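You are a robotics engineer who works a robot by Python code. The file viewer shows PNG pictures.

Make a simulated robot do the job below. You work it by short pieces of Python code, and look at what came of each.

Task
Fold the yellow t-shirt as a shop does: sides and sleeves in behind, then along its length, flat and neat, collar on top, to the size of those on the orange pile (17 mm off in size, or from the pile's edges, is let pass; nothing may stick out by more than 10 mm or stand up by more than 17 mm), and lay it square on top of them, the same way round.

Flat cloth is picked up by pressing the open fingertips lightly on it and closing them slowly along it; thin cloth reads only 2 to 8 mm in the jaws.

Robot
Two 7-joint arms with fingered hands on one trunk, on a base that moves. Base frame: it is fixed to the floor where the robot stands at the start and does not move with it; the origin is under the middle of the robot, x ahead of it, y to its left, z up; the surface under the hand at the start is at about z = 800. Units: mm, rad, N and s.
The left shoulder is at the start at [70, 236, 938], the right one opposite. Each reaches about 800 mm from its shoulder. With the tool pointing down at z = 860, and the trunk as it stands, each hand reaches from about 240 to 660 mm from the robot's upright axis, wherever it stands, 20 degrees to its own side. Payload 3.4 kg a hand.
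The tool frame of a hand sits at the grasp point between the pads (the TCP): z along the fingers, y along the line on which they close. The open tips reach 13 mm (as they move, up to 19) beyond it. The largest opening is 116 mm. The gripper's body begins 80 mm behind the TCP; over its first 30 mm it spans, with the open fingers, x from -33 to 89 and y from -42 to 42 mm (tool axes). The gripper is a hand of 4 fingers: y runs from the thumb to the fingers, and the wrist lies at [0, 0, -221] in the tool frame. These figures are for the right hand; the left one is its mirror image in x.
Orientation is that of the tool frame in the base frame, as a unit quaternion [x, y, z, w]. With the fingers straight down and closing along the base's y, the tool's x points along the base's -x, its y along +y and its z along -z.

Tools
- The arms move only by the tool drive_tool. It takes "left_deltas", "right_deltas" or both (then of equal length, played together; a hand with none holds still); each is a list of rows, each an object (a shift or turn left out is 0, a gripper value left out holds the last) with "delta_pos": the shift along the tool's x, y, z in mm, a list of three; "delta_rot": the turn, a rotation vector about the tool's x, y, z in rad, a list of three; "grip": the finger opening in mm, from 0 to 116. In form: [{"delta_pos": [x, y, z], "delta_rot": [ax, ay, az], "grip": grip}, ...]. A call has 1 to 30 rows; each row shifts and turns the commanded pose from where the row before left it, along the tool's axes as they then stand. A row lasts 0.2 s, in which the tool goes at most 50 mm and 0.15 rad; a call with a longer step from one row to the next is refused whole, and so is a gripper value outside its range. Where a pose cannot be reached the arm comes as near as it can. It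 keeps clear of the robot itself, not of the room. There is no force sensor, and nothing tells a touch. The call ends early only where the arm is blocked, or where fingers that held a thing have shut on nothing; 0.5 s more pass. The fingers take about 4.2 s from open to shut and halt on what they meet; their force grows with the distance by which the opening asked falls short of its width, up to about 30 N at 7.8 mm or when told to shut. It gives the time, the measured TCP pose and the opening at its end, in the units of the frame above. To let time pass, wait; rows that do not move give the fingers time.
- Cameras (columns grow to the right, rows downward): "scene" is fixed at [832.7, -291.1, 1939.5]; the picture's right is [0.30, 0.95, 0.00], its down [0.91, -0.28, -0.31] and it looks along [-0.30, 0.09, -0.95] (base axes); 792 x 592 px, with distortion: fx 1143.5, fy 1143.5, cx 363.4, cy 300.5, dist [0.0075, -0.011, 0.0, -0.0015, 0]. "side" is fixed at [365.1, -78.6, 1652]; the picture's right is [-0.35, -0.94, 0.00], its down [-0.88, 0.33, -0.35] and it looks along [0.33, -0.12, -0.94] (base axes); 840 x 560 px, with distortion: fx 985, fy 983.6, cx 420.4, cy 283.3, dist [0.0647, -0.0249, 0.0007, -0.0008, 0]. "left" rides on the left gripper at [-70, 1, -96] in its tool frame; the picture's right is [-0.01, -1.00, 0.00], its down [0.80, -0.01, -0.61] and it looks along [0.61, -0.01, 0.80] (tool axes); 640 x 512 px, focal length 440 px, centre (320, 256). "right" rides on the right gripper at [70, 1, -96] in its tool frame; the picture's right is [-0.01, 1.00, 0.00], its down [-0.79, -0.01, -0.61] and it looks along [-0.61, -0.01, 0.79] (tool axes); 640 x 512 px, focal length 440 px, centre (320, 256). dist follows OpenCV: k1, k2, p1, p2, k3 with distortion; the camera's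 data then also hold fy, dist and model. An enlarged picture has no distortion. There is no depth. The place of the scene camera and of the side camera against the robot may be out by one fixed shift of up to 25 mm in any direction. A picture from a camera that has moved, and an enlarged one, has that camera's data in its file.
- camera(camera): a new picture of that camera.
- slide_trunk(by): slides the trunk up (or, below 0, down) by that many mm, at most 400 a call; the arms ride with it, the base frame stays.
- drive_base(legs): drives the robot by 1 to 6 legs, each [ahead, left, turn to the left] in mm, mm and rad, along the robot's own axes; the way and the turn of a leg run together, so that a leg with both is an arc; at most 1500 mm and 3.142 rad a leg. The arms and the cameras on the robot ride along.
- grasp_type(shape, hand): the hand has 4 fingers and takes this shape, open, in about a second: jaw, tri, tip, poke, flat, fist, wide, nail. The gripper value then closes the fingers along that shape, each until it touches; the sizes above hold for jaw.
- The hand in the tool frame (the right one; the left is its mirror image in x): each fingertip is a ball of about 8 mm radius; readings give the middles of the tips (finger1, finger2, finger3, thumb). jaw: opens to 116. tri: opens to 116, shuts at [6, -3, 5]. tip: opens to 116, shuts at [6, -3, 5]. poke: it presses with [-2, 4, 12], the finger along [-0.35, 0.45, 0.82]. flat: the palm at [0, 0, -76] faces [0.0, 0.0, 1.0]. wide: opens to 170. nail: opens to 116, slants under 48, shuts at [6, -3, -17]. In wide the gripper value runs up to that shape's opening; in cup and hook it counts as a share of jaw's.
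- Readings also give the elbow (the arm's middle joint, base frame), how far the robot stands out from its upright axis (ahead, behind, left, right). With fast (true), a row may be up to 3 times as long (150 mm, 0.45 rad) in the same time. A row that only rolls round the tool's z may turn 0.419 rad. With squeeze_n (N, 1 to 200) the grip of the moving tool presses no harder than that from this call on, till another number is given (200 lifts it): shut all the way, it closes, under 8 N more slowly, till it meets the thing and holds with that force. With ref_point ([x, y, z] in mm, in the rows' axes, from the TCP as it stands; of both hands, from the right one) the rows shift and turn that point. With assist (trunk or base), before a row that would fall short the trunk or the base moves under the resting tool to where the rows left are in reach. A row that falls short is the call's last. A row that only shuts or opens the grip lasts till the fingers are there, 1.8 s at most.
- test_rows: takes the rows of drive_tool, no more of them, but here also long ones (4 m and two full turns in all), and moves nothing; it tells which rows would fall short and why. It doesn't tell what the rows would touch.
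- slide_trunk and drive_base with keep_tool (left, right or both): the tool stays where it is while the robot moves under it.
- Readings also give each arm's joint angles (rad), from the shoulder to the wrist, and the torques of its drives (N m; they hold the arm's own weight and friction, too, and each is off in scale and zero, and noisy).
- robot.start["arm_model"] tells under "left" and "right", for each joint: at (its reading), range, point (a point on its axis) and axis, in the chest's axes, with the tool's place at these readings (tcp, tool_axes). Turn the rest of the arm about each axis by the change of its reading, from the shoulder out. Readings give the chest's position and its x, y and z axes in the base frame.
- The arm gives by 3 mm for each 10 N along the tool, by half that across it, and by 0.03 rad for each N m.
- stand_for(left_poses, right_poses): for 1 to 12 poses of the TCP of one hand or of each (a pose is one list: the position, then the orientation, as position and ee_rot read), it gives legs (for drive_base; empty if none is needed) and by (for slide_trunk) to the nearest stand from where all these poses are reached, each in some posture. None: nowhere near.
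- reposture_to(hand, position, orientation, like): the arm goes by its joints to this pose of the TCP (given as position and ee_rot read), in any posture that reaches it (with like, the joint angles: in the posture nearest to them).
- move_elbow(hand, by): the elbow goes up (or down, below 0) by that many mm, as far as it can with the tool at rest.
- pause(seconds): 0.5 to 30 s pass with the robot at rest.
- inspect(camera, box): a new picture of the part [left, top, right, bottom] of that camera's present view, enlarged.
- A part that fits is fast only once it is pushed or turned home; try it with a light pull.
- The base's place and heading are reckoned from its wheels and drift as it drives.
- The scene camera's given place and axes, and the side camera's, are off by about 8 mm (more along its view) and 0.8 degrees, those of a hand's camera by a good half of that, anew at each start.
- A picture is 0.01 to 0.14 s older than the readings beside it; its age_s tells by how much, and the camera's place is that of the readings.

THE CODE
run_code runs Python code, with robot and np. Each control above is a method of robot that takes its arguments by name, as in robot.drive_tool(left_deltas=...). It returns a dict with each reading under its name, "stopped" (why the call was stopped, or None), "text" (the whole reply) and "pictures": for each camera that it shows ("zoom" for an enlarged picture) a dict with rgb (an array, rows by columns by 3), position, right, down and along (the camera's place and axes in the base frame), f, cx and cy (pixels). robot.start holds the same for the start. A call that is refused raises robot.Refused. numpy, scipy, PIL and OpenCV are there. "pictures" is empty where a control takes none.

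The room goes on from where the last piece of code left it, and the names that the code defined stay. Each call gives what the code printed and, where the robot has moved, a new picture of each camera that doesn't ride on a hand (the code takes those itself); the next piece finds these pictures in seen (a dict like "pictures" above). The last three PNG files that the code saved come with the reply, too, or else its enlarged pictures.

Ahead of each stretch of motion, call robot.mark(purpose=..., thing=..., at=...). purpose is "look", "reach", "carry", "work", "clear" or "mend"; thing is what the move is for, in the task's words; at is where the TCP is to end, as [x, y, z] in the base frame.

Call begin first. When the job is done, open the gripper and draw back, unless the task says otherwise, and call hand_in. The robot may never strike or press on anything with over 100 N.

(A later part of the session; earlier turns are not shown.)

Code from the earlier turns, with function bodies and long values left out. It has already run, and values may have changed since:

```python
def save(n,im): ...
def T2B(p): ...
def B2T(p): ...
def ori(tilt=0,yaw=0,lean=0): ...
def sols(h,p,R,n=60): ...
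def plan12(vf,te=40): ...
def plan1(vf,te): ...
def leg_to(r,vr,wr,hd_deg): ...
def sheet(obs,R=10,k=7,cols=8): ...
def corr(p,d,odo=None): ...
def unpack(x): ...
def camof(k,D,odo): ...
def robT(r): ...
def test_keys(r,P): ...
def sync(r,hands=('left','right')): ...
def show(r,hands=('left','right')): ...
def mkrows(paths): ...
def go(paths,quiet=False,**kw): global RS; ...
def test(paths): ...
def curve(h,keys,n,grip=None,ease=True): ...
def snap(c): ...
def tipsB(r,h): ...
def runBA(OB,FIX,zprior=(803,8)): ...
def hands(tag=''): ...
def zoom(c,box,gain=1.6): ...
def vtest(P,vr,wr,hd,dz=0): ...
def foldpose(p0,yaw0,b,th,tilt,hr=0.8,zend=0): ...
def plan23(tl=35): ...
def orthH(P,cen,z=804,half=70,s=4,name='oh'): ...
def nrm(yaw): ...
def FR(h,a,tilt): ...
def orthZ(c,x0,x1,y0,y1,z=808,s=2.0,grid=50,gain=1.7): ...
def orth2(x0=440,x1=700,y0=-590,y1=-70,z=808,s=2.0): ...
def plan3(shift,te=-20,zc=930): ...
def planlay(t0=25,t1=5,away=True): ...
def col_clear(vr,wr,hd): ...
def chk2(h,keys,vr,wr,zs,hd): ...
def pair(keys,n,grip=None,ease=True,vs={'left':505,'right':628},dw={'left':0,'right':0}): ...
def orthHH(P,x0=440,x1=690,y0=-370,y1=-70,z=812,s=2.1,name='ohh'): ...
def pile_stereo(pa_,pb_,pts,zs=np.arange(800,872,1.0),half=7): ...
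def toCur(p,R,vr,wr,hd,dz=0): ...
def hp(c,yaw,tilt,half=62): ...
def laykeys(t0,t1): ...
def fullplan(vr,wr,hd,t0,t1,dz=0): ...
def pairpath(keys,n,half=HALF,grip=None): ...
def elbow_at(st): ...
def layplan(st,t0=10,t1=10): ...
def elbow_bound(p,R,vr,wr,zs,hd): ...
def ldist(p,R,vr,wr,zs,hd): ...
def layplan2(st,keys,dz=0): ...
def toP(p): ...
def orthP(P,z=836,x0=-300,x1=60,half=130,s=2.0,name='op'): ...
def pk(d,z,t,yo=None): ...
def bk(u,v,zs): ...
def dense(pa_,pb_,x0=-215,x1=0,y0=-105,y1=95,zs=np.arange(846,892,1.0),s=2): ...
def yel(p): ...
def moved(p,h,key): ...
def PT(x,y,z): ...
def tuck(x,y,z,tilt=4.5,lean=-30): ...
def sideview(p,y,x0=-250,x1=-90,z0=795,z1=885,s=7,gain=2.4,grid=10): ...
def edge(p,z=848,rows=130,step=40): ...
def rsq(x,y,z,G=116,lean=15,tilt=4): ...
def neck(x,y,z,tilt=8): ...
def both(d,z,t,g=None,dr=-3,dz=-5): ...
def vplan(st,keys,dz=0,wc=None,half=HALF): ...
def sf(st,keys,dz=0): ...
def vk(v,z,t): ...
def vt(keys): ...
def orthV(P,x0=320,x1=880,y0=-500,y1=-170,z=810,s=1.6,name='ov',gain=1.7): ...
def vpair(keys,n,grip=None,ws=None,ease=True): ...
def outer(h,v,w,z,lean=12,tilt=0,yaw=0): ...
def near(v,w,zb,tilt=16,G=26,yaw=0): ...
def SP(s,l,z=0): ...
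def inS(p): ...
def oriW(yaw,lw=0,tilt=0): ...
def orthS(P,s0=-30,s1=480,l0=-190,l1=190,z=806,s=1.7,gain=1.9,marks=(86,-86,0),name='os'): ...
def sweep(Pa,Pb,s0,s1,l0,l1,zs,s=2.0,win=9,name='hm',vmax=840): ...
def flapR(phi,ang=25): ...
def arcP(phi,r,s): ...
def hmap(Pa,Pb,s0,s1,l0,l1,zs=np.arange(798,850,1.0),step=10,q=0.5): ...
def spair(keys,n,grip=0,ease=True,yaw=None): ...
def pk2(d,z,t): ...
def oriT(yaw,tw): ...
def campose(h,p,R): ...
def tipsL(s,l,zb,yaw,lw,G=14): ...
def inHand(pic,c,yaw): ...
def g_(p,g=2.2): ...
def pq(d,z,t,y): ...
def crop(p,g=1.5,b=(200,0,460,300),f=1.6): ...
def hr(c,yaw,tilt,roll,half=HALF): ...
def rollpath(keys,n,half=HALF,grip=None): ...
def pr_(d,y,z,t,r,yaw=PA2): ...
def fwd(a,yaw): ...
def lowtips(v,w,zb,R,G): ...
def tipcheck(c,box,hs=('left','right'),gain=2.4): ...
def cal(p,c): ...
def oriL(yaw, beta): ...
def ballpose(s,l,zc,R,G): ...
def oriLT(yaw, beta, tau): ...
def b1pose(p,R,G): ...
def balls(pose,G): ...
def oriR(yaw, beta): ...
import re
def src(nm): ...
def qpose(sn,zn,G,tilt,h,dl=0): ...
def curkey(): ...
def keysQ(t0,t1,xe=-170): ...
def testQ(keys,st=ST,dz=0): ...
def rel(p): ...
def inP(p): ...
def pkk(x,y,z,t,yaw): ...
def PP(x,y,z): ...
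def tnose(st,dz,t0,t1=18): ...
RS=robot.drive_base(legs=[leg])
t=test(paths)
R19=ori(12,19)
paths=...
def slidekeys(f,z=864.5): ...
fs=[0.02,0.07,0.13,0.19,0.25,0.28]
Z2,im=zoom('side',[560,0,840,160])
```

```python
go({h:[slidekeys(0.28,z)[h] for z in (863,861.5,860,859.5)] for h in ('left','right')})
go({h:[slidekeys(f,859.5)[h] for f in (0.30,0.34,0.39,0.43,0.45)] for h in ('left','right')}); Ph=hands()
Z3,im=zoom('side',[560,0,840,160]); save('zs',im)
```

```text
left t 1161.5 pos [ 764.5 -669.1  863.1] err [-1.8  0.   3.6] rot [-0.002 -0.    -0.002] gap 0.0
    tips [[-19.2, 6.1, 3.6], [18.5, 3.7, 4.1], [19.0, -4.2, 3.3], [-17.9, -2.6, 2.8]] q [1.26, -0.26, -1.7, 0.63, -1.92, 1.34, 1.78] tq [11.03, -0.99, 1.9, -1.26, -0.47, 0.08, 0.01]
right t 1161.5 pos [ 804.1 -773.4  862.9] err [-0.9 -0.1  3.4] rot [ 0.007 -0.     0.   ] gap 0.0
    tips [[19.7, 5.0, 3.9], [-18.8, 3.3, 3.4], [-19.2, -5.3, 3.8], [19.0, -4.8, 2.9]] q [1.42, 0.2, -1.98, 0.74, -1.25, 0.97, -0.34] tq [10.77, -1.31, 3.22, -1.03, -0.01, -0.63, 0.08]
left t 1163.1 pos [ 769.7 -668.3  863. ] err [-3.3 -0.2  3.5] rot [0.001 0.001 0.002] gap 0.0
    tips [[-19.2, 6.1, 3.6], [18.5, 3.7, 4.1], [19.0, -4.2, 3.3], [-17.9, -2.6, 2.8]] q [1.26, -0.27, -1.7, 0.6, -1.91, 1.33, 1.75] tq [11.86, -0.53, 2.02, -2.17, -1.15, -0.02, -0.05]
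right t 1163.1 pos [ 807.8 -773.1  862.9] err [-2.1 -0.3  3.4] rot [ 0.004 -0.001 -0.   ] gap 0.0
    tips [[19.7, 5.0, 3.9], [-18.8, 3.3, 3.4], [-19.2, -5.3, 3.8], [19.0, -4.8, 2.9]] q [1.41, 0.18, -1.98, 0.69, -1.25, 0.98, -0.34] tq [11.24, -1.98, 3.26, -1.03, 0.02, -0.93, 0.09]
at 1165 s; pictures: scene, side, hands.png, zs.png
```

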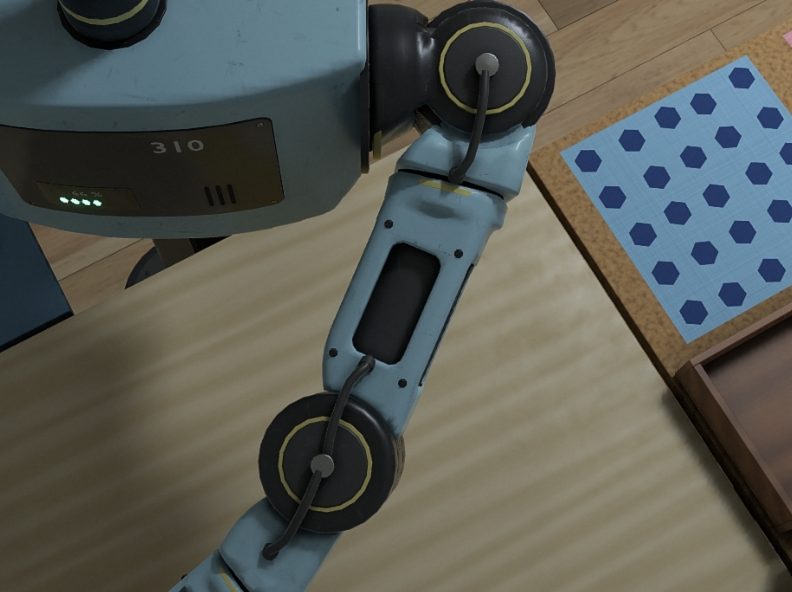

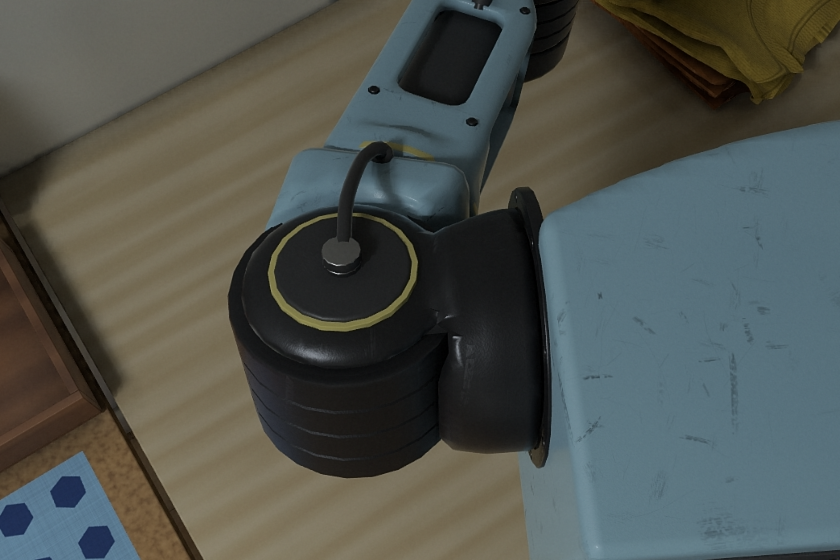

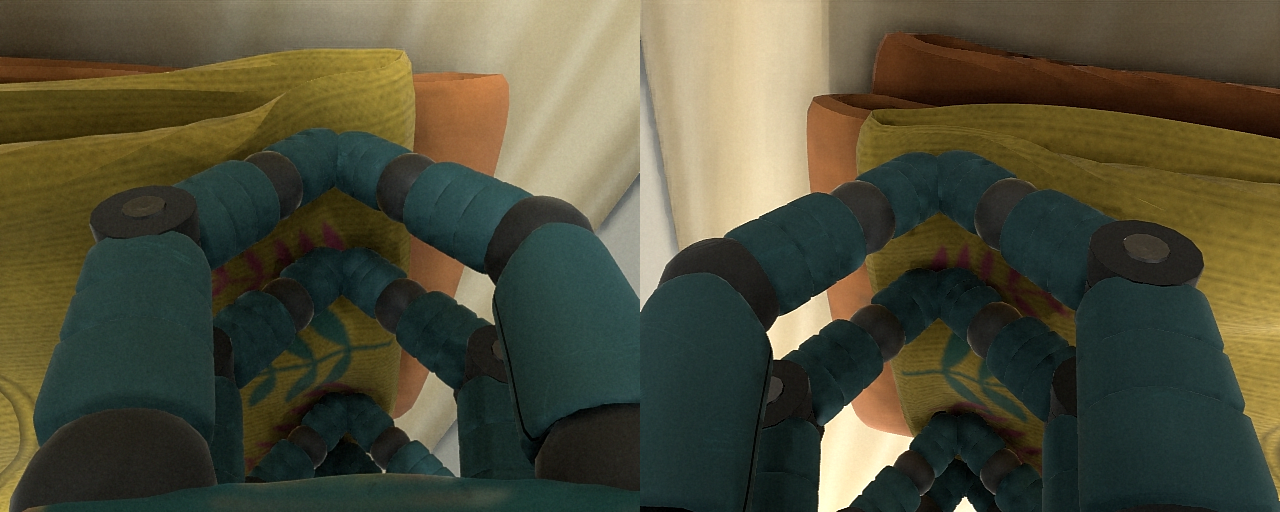

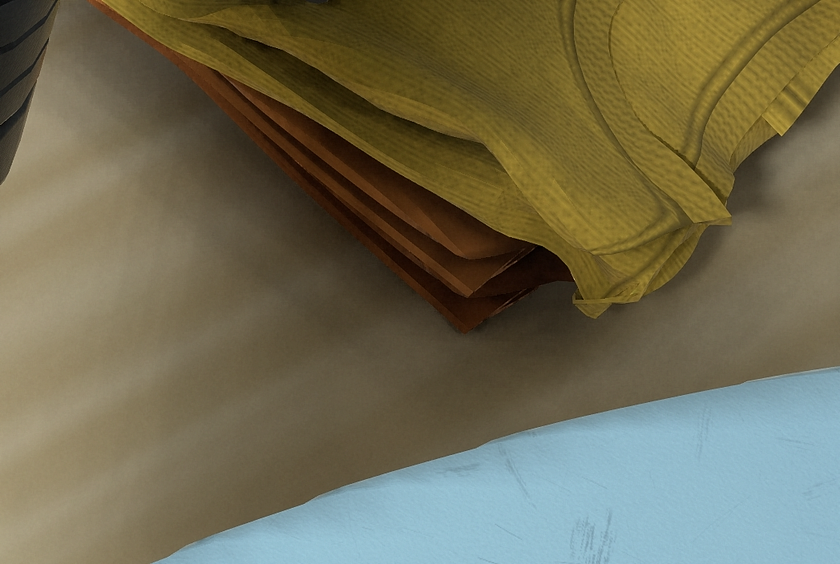

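```python
robot.mark(purpose='mend',thing='yellow t-shirt, stroke the upper half back over the hem',at=T2B(PP(-84,54.6,865)).tolist())
R17=ori(12,17)
ds=[(1.5,860.5),(3.5,862.5),(6,864.3),(9,865),(13,865),(18,865),(23,865),(26.5,865),(28,865)]
paths={'left':[(PP(-56-d,54.6,z),R17,0) for d,z in ds],'right':[(PP(-44-d*0.95,-55.8,z),R17,0) for d,z in ds]}
go(paths); Ph=hands()
Z4,im=zoom('side',[560,0,840,160]); save('zs',im); print(robT(RS))
```

```text
left t 1167.2 pos [ 745.2 -674.1  865.6] err [-0.6  0.4  0.6] rot [-0.001  0.     0.002] gap 0.0
    tips [[-19.2, 6.1, 3.6], [18.5, 3.7, 4.1], [19.0, -4.2, 3.3], [-17.9, -2.6, 2.8]] q [1.27, -0.25, -1.71, 0.72, -1.93, 1.37, 1.86] tq [14.14, -2.24, 3.99, 0.96, 0.09, 0.2, 0.03]
right t 1167.2 pos [ 784.1 -778.8  865.8] err [0.1 0.1 0.8] rot [ 0.001 -0.001  0.001] gap 0.0
    tips [[19.7, 5.0, 3.9], [-18.8, 3.3, 3.4], [-19.2, -5.3, 3.8], [19.0, -4.8, 2.9]] q [1.48, 0.33, -2.02, 0.96, -1.31, 0.92, -0.22] tq [13.26, 0.42, 4.28, -1.33, -0.09, 0.03, 0.01]
(np.float64(304.2519143016231), np.float64(-370.51997603880653), 1244.8, np.float64(-28.514705602202298))
at 1169 s; pictures: scene, side, hands.png, zs.png
```

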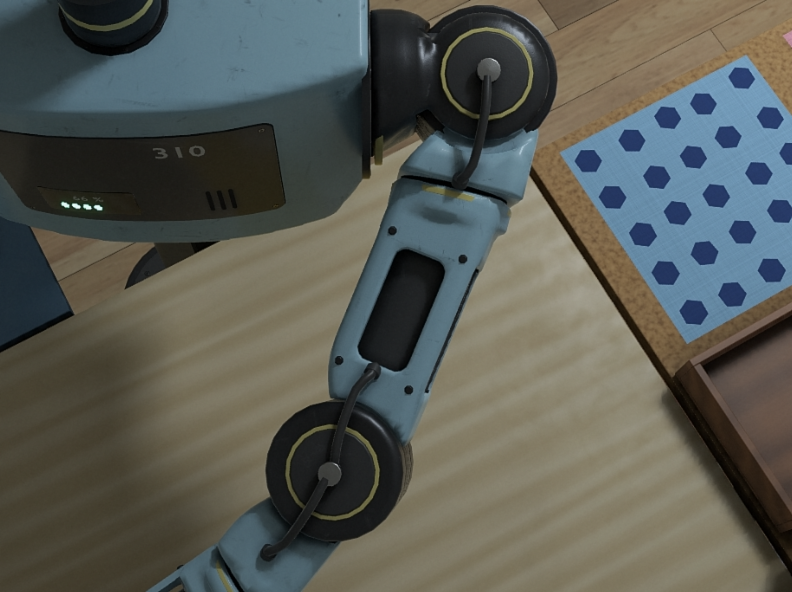

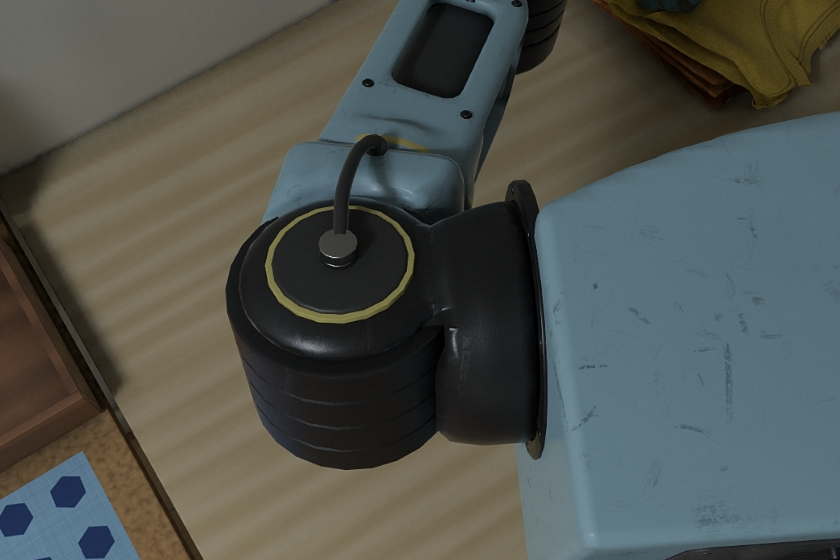

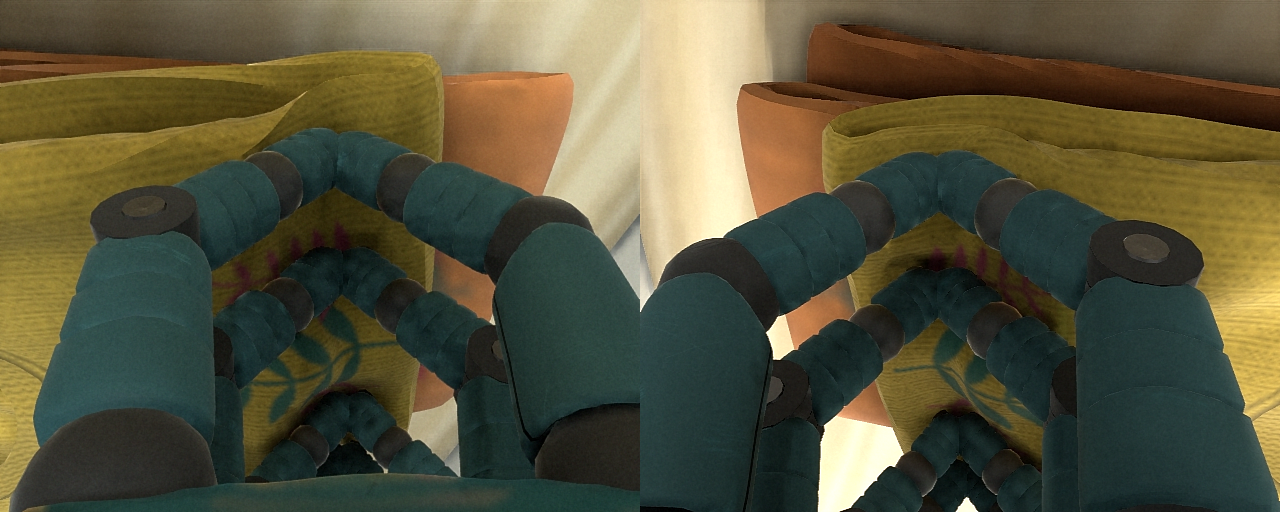

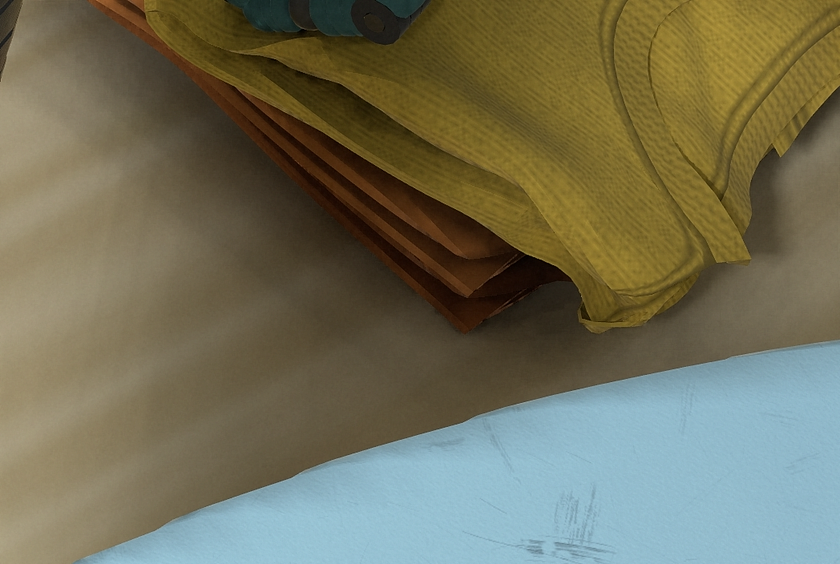

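```python
P4=Ph
ds=[(29.5,865.8),(32,866.5),(36,866.8),(40,866.8),(44,866.8),(47,866.8),(48,866.8)]
paths={'left':[(PP(-56-d,54.6,z),R17,0) for d,z in ds],'right':[(PP(-44-d*0.95,-55.8,z),R17,0) for d,z in ds]}
go(paths); Ph=hands(); P5=Ph
Z5,im=zoom('side',[560,0,840,160]); save('zs',im)
orthP([Ph['left'],Ph['right']],z=854,x0=-200,x1=40,half=130,s=2.5)
```

```text
left t 1174.6 pos [ 726.  -678.9  867.3] err [-0.2  0.2  0.5] rot [-0.001  0.     0.002] gap 0.0
    tips [[-19.2, 6.1, 3.6], [18.5, 3.7, 4.1], [19.0, -4.2, 3.3], [-17.9, -2.6, 2.8]] q [1.27, -0.26, -1.72, 0.76, -1.93, 1.38, 1.91] tq [12.93, -2.76, 4.37, 0.52, 0.0, 0.13, -0.02]
right t 1174.6 pos [ 765.9 -783.2  866.9] err [0.4 0.  0.1] rot [ 0.001 -0.001  0.001] gap 0.0
    tips [[19.7, 5.0, 3.9], [-18.8, 3.3, 3.4], [-19.2, -5.3, 3.8], [19.0, -4.8, 2.9]] q [1.51, 0.41, -2.05, 1.09, -1.34, 0.89, -0.17] tq [12.54, 0.13, 4.84, -1.55, -0.07, -0.12, 0.01]
at 1175 s; pictures: scene, side, hands.png, zs.png, op.png
```

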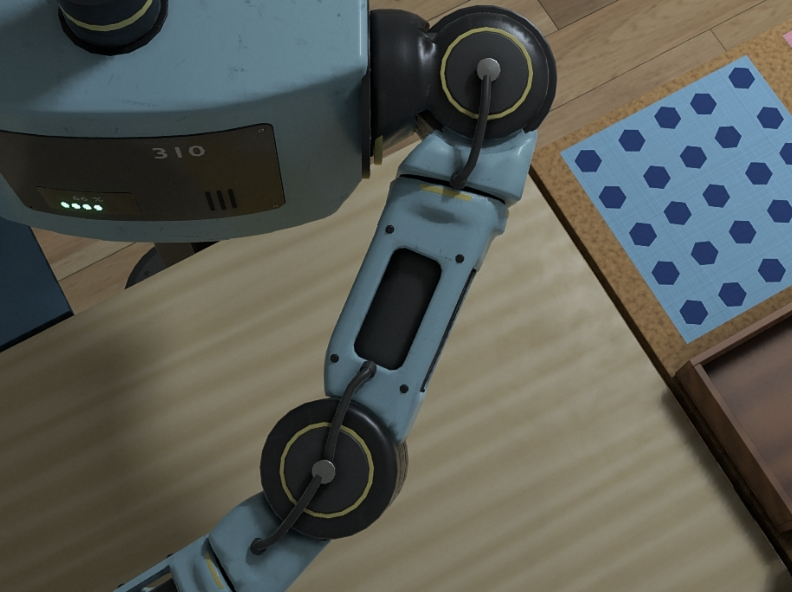

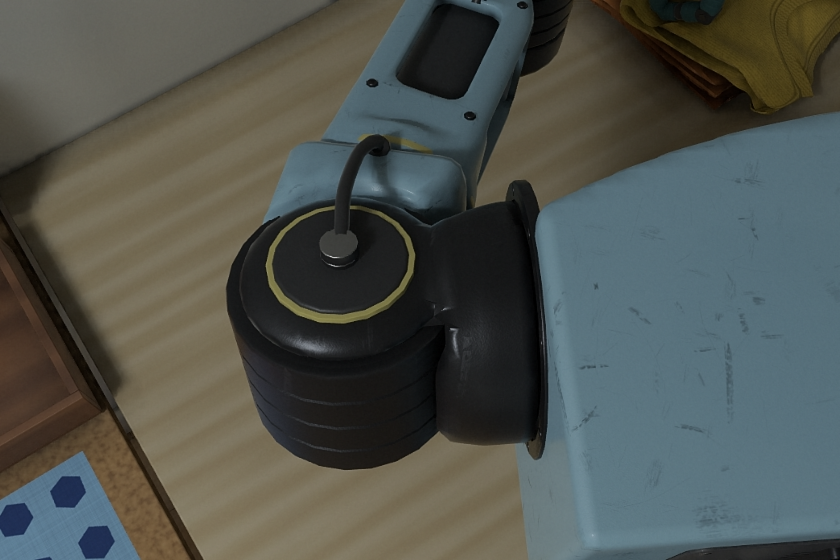

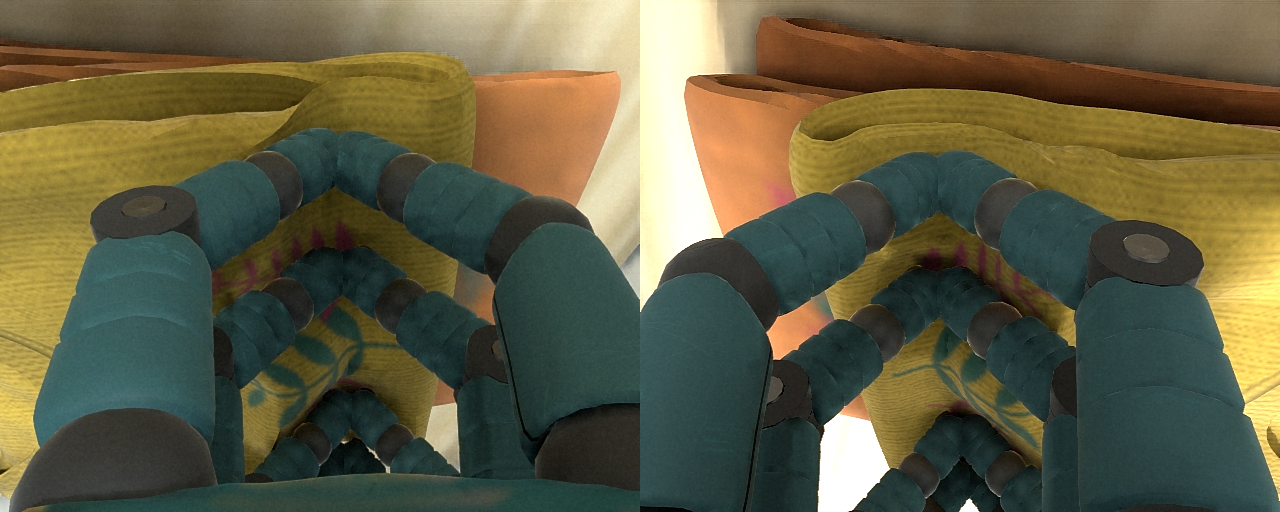

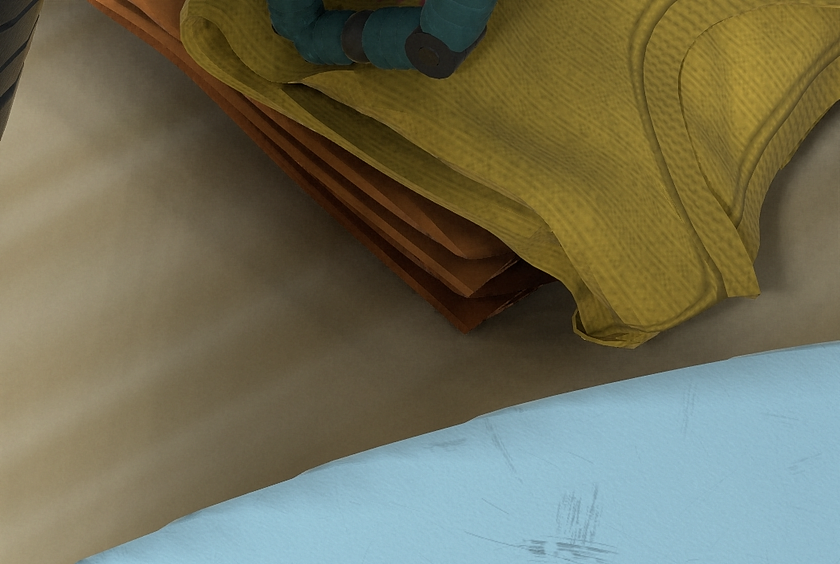

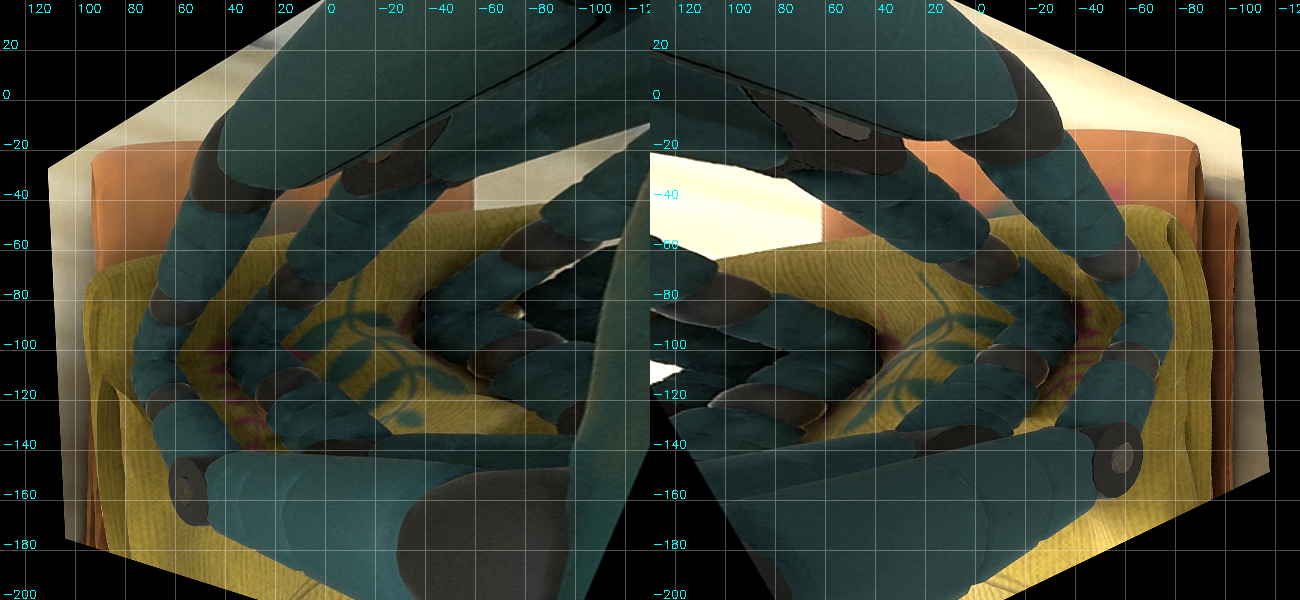

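```python
A,B=toP(Ph['left']),toP(Ph['right'])
print(pile_stereo(A,B,[(x,y) for y in (0,) for x in (-65,-75,-85,-95,-105,-115,-125)],zs=np.arange(845,890,1.0),half=5))
z1,im1=zoom('left',[0,30,640,512],gain=1.5); save('z1',im1)
z2,im2=zoom('side',[590,0,840,130],gain=2.2); save('z2',im2)
for t in (4,1,-2,-5):
    K={'left':[(PP(-90,56,895),ori(8,18)),(PP(-70,57,885),ori(t,20)),(PP(-70,57,864),ori(t,20)),(PP(-80,57,864),ori(t,20))],
       'right':[(PP(-75,-54,895),ori(8,18)),(PP(-54,-53,885),ori(t,20)),(PP(-54,-53,864),ori(t,20)),(PP(-64,-53,864),ori(t,20))]}
    print(t,test({h:[k+(0,) for k in K[h]] for h in K})[:400])
```

```text
[(-65, 0, 861.0, 0.32), (-75, 0, 882.0, 0.48), (-85, 0, 889.0, 0.56), (-95, 0, 870.0, 0.4), (-105, 0, 869.0, 0.29), (-115, 0, 876.0, 0.27), (-125, 0, 877.0, 0.6)]
4 every row is in reach
1 right hand would fall short: row 3 (row 3: the arm is stretched; short by 11.0 mm and 0.0 rad; another posture of the arm reaches the last pose; with assist the robot looks for a place from which the rows are in reach)
-2 right hand would fall short: row 2, 3, 4 (row 2: the arm is stretched; short by 4.0 mm and 0.035 rad; the last pose is in reach with the trunk moved by -50.0 mm; with assist the robot looks for a place from which the rows are in reach)
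-5 right hand would fall short: row 2, 3, 4 (row 2: the arm is stretched; short by 8.0 mm and 0.087 rad; the last pose is in reach with the trunk moved by -100.0 mm; with assist the robot looks for a place from which the rows are in reach)
at 1175 s; pictures: scene, side, z1.png, z2.png
```

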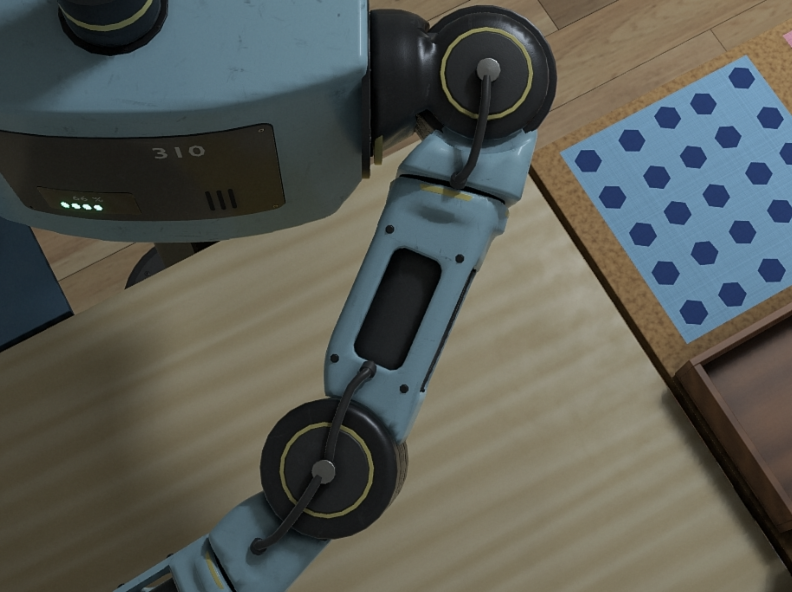

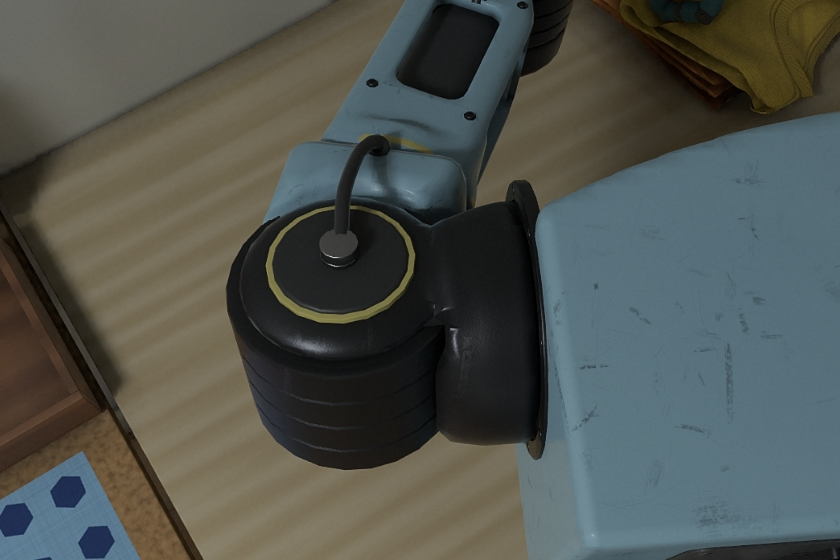

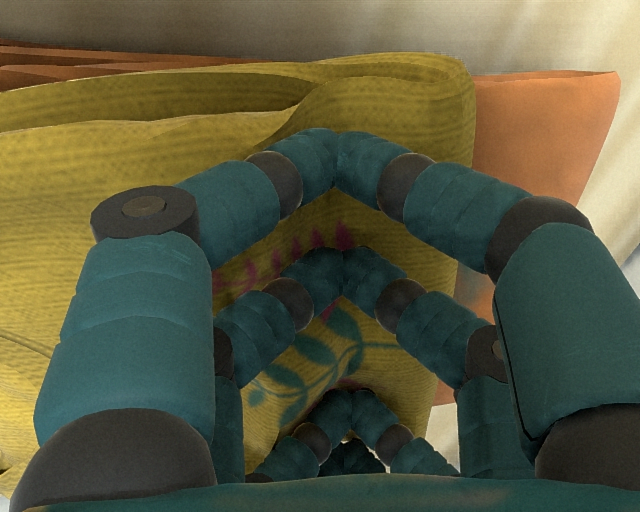

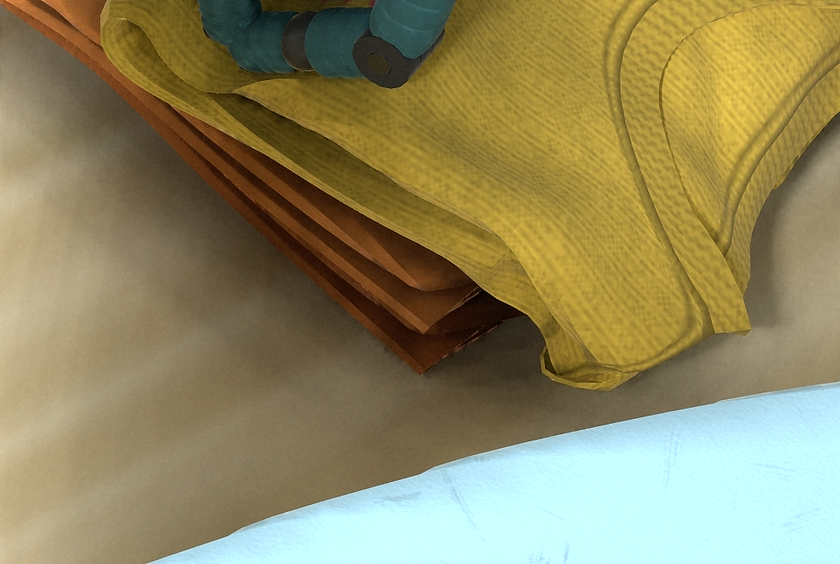

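```python
s0=robT(RS); stc=(s0[0],s0[1],s0[3])
def tn2(dz,t0,t1):
    K={'left':[(PP(-95,56,895),ori(8,18)),(PP(-70,57,885),ori(t0,20)),(PP(-70,57,864),ori(t0,20)),(PP(-80,57,864),ori(t0,20)),(PP(-45,55,885),ori((t0+t1)/2,17)),(PP(-6,52,872),ori(t1,14.5)),(PP(-2,52,905),ori(t1+3,14.5))],
       'right':[(PP(-80,-54,895),ori(8,18)),(PP(-54,-53,885),ori(t0,20)),(PP(-54,-53,864),ori(t0,20)),(PP(-64,-53,864),ori(t0,20)),(PP(-36,-55,885),ori((t0+t1)/2,17)),(PP(-6,-58,872),ori(t1,14.5)),(PP(-2,-58,905),ori(t1+3,14.5))]}
    t=test({h:[toCur(*k,*stc,dz)+(0,) for k in K[h]] for h in K})
    if 'every row' in t: return 'OK'
    return ' | '.join(re.sub(r'; (no clear|another|the last|it does|with assist).*','',l).replace(' hand would fall short','') for l in t.split('\n'))
for dz in (-60,-100,-130):
    for t0,t1 in ((0,15),(-3,13),(-5,12)):
        print(dz,t0,t1,tn2(dz,t0,t1))
```

```text
-60 0 15 OK
-60 -3 13 right: row 3 (row 3: the arm is stretched; short by 11.0 mm and 0.0 rad
-60 -5 12 right: row 2, 3 (row 2: the arm is stretched; short by 4.0 mm and 0.035 rad
-100 0 15 OK
-100 -3 13 OK
-100 -5 12 right: row 3 (row 3: the arm is stretched; short by 10.0 mm and 0.017 rad
-130 0 15 OK
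-130 -3 13 OK
-130 -5 12 OK
at 1175 s; pictures: scene, side
```

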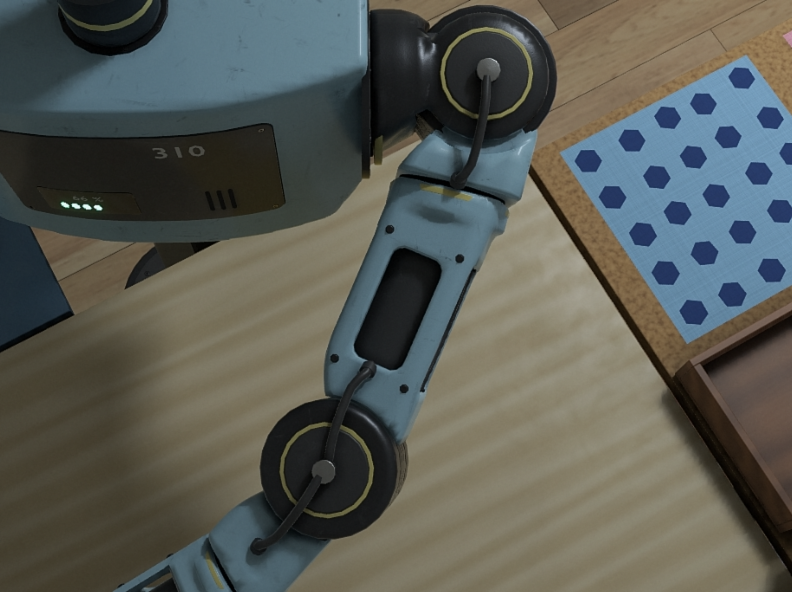

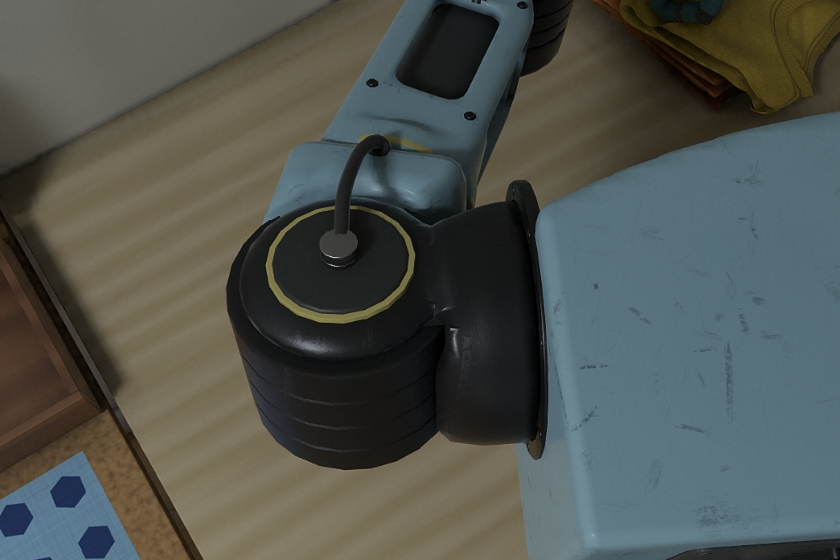

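```python
robot.mark(purpose='reach',thing='the fold of the yellow t-shirt',at=T2B(PP(-70,57,900)).tolist())
paths={'left':[(PP(-104,54.6,z),R17,0) for z in (871,878,887)]+[(PP(x,y,z),ori(t,yw),26) for x,y,z,t,yw in ((-102,55,896,11,17.5),(-96,55.5,903,9,18),(-88,56,906,7,19),(-82,56.5,906,5.5,19.5),(-79,57,906,5,20))],
       'right':[(PP(-89.6,-55.8,z),R17,0) for z in (871,878,887)]+[(PP(x,y,z),ori(t,yw),26) for x,y,z,t,yw in ((-87,-55.5,896,11,17.5),(-81,-55,903,9,18),(-73,-54,906,7,19),(-67,-53.5,906,5.5,19.5),(-64,-53,906,5,20))]}
t=test(paths); print(t)
if 'every row' in t:
    go(paths)
    RS=robot.slide_trunk(by=-100,keep_tool='both'); print(RS['stopped'],robT(RS)); show(RS); sync(RS)
    print(B2T(RS['right_elbow']).round(),B2T(RS['left_elbow']).round())
    Ph=hands(); P6=Ph
    orthP([Ph['left'],Ph['right']],z=857,x0=-200,x1=40,half=130,s=2.5)
    Z6,im=zoom('side',[560,0,840,160]); save('zs',im)
```

```text
every row is in reach
left t 1177.4 pos [ 749.3 -670.5  906.3] err [-0.8  0.5  0.3] rot [-0.003 -0.003 -0.002] gap 26.9
    tips [[-19.1, 20.9, 4.2], [18.8, 19.8, 5.0], [18.5, -19.9, 4.3], [-19.2, -21.3, 2.8]] q [1.34, -0.15, -1.61, 0.83, -1.83, 1.43, 1.86] tq [14.68, -0.83, 4.34, 0.69, -0.24, 0.1, -0.03]
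right t 1177.4 pos [ 790.  -774.3  906.3] err [0.2 0.4 0.3] rot [-0.     0.    -0.004] gap 25.6
    tips [[19.2, 20.7, 4.4], [-19.0, 21.5, 5.6], [-18.6, -20.6, 3.1], [18.4, -20.7, 5.3]] q [1.54, 0.22, -2.0, 0.82, -1.26, 1.14, -0.29] tq [14.1, -0.69, 4.41, -1.93, -0.14, -0.15, 0.04]
None (np.float64(304.2519143016231), np.float64(-370.51997603880653), 1144.0, np.float64(-28.514705602202298))
left t 1179.4 pos [ 749.4 -670.2  906.9] err [-0.6  0.8  0.9] rot [-0.004 -0.004 -0.002] gap 26.9
    tips [[-19.1, 20.9, 4.2], [18.8, 19.8, 5.0], [18.5, -19.9, 4.3], [-19.2, -21.3, 2.8]] q [1.5, -0.09, -1.51, 0.96, -1.75, 1.61, 1.9] tq [15.37, -0.92, 4.97, 0.79, -0.16, 0.16, -0.05]
right t 1179.4 pos [ 790.3 -774.1  907. ] err [0.5 0.6 1. ] rot [ 0.    -0.002 -0.004] gap 25.6
    tips [[19.2, 20.7, 4.4], [-19.0, 21.5, 5.6], [-18.6, -20.6, 3.1], [18.4, -20.7, 5.3]] q [1.74, 0.28, -1.99, 0.95, -1.2, 1.29, -0.25] tq [14.4, -0.64, 4.63, -2.33, -0.03, -0.13, 0.02]
[ 467. -780. 1179.] [ 693. -370. 1128.]
at 1179 s; pictures: scene, side, hands.png, op.png, zs.png
```

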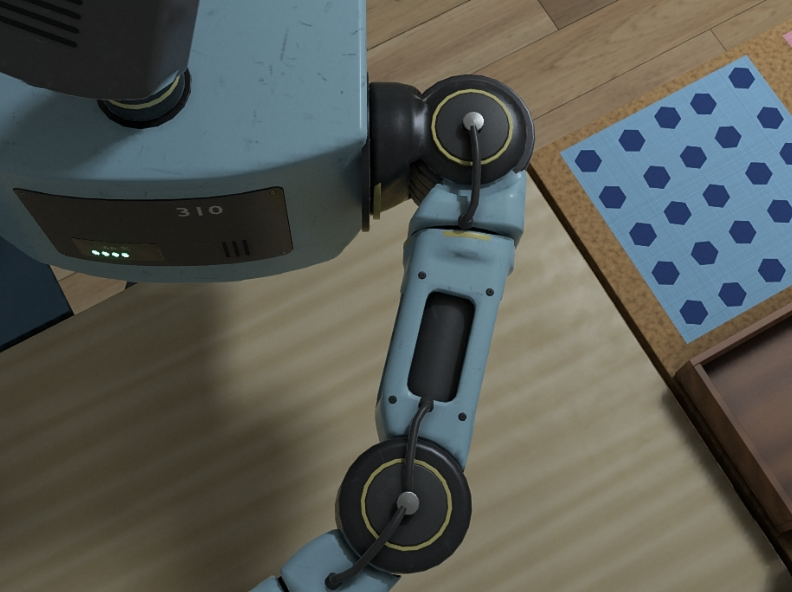

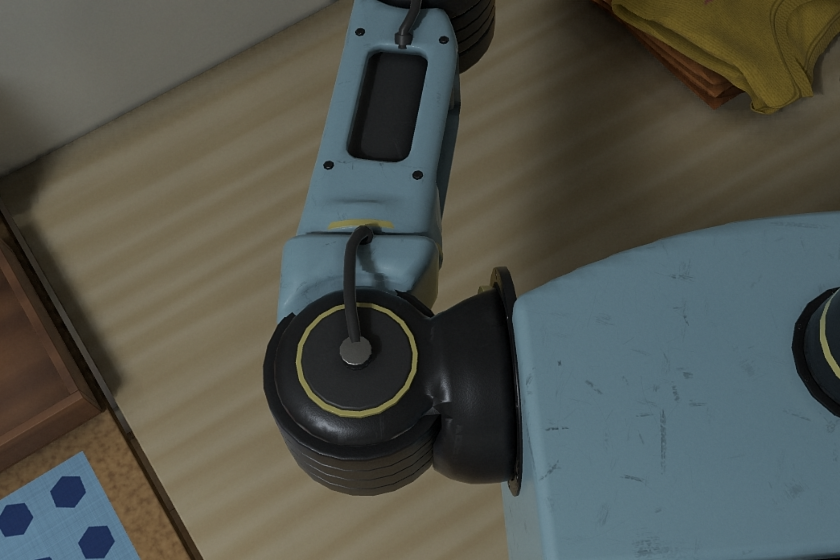

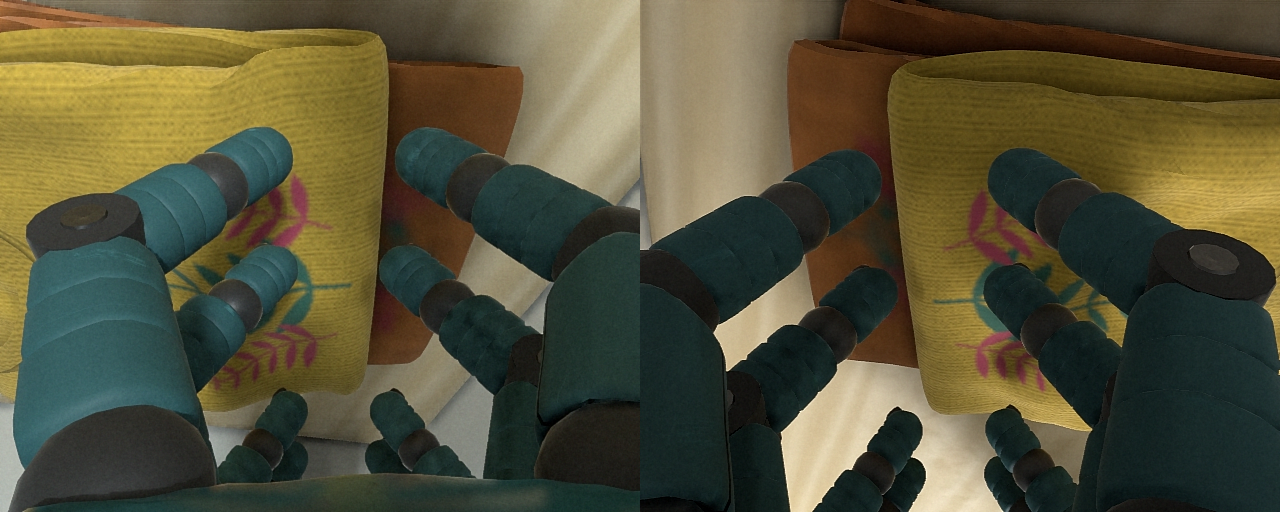

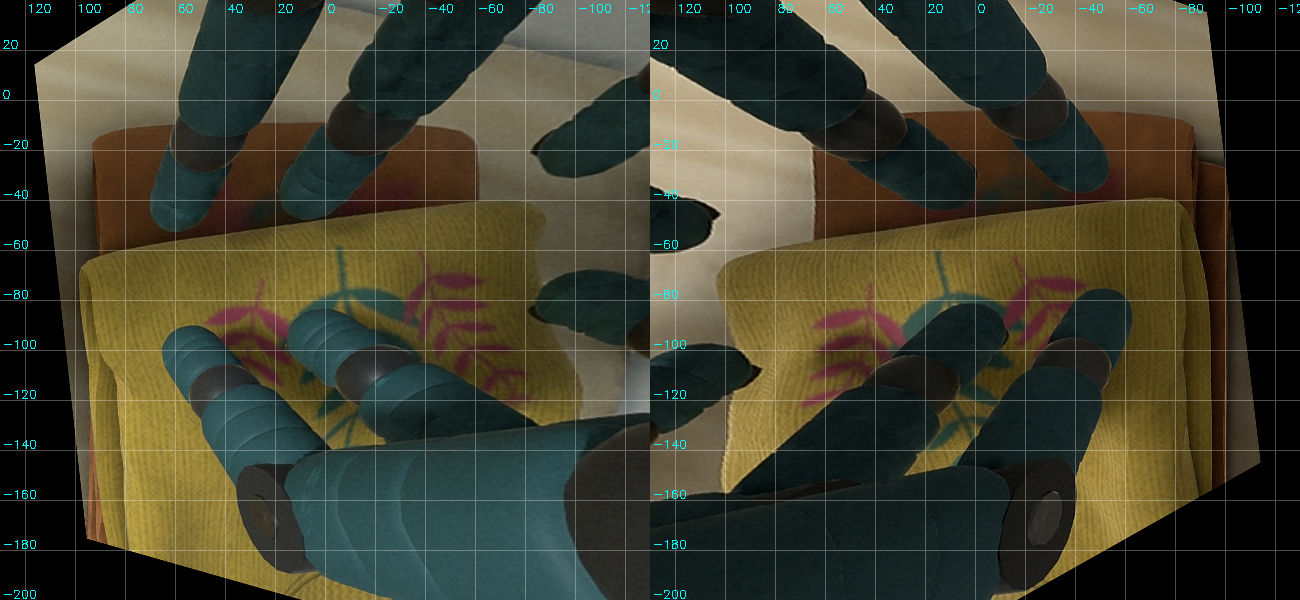

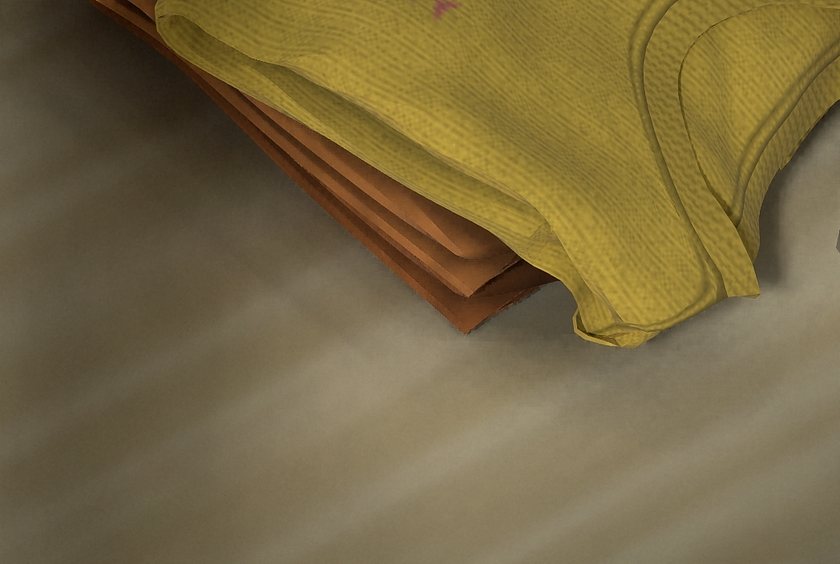

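```python
YN=20.6
def npose(h,dx,z,t,yaw=YN):
    b={'left':(-63.5,57),'right':(-50,-53)}[h]; a=np.radians(yaw-13.2)
    return (PP(b[0]+dx*np.cos(a),b[1]+dx*np.sin(a),z),ori(t,yaw))
for tr in (-3,-2,-1,0):
    K={'left':[npose('left',0,885,-4)+(23,),npose('left',0,863,-4)+(23,)],'right':[npose('right',0,885,tr)+(23,),npose('right',0,863,tr)+(23,)]}
    t=test(K); print(tr,t[:200])
    if 'every row' in t: break
TN={'left':-4,'right':tr}
paths={h:curve(h,[npose(h,-2,893,TN[h]+1),npose(h,0.5,878,TN[h]),npose(h,0,863.5,TN[h])],11,23) for h in ('left','right')}
t=test(paths); print(t)
if 'every row' in t:
    robot.mark(purpose='reach',thing='the fold of the yellow t-shirt',at=T2B(npose('left',0,863.5,0)[0]).tolist())
    go(paths); Ph=hands(); P7=Ph
    save('z1',np.hstack([zoom('left',[170,0,510,300],1.7)[1],zoom('right',[130,20,470,320],1.7)[1]]))
    Z7,im=zoom('side',[560,0,840,160]); save('zs',im)
```

```text
-3 every row is in reach
every row is in reach
left t 1182.0 pos [ 765.7 -667.1  863.8] err [0.5 0.4 0.3] rot [ 0.002 -0.     0.004] gap 22.1
    tips [[-19.0, 18.8, 3.9], [19.1, 18.5, 4.7], [19.4, -19.5, 4.5], [-19.9, -18.4, 4.6]] q [1.41, -0.09, -1.48, 0.8, -1.7, 1.52, 1.74] tq [14.45, -1.11, 3.49, 0.82, -0.02, 0.23, -0.01]
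right t 1182.0 pos [ 803.2 -771.1  863.3] err [-0.3  0.4 -0.2] rot [0.002 0.002 0.004] gap 23.8
    tips [[18.8, 19.2, 4.3], [-19.6, 20.1, 3.9], [-18.8, -19.0, 3.4], [19.0, -19.6, 5.2]] q [1.5, -0.12, -1.9, 0.21, -1.3, 1.48, -0.54] tq [12.89, -0.96, 1.4, -1.51, -0.12, -0.02, 0.1]
at 1182 s; pictures: scene, side, hands.png, z1.png, zs.png
```

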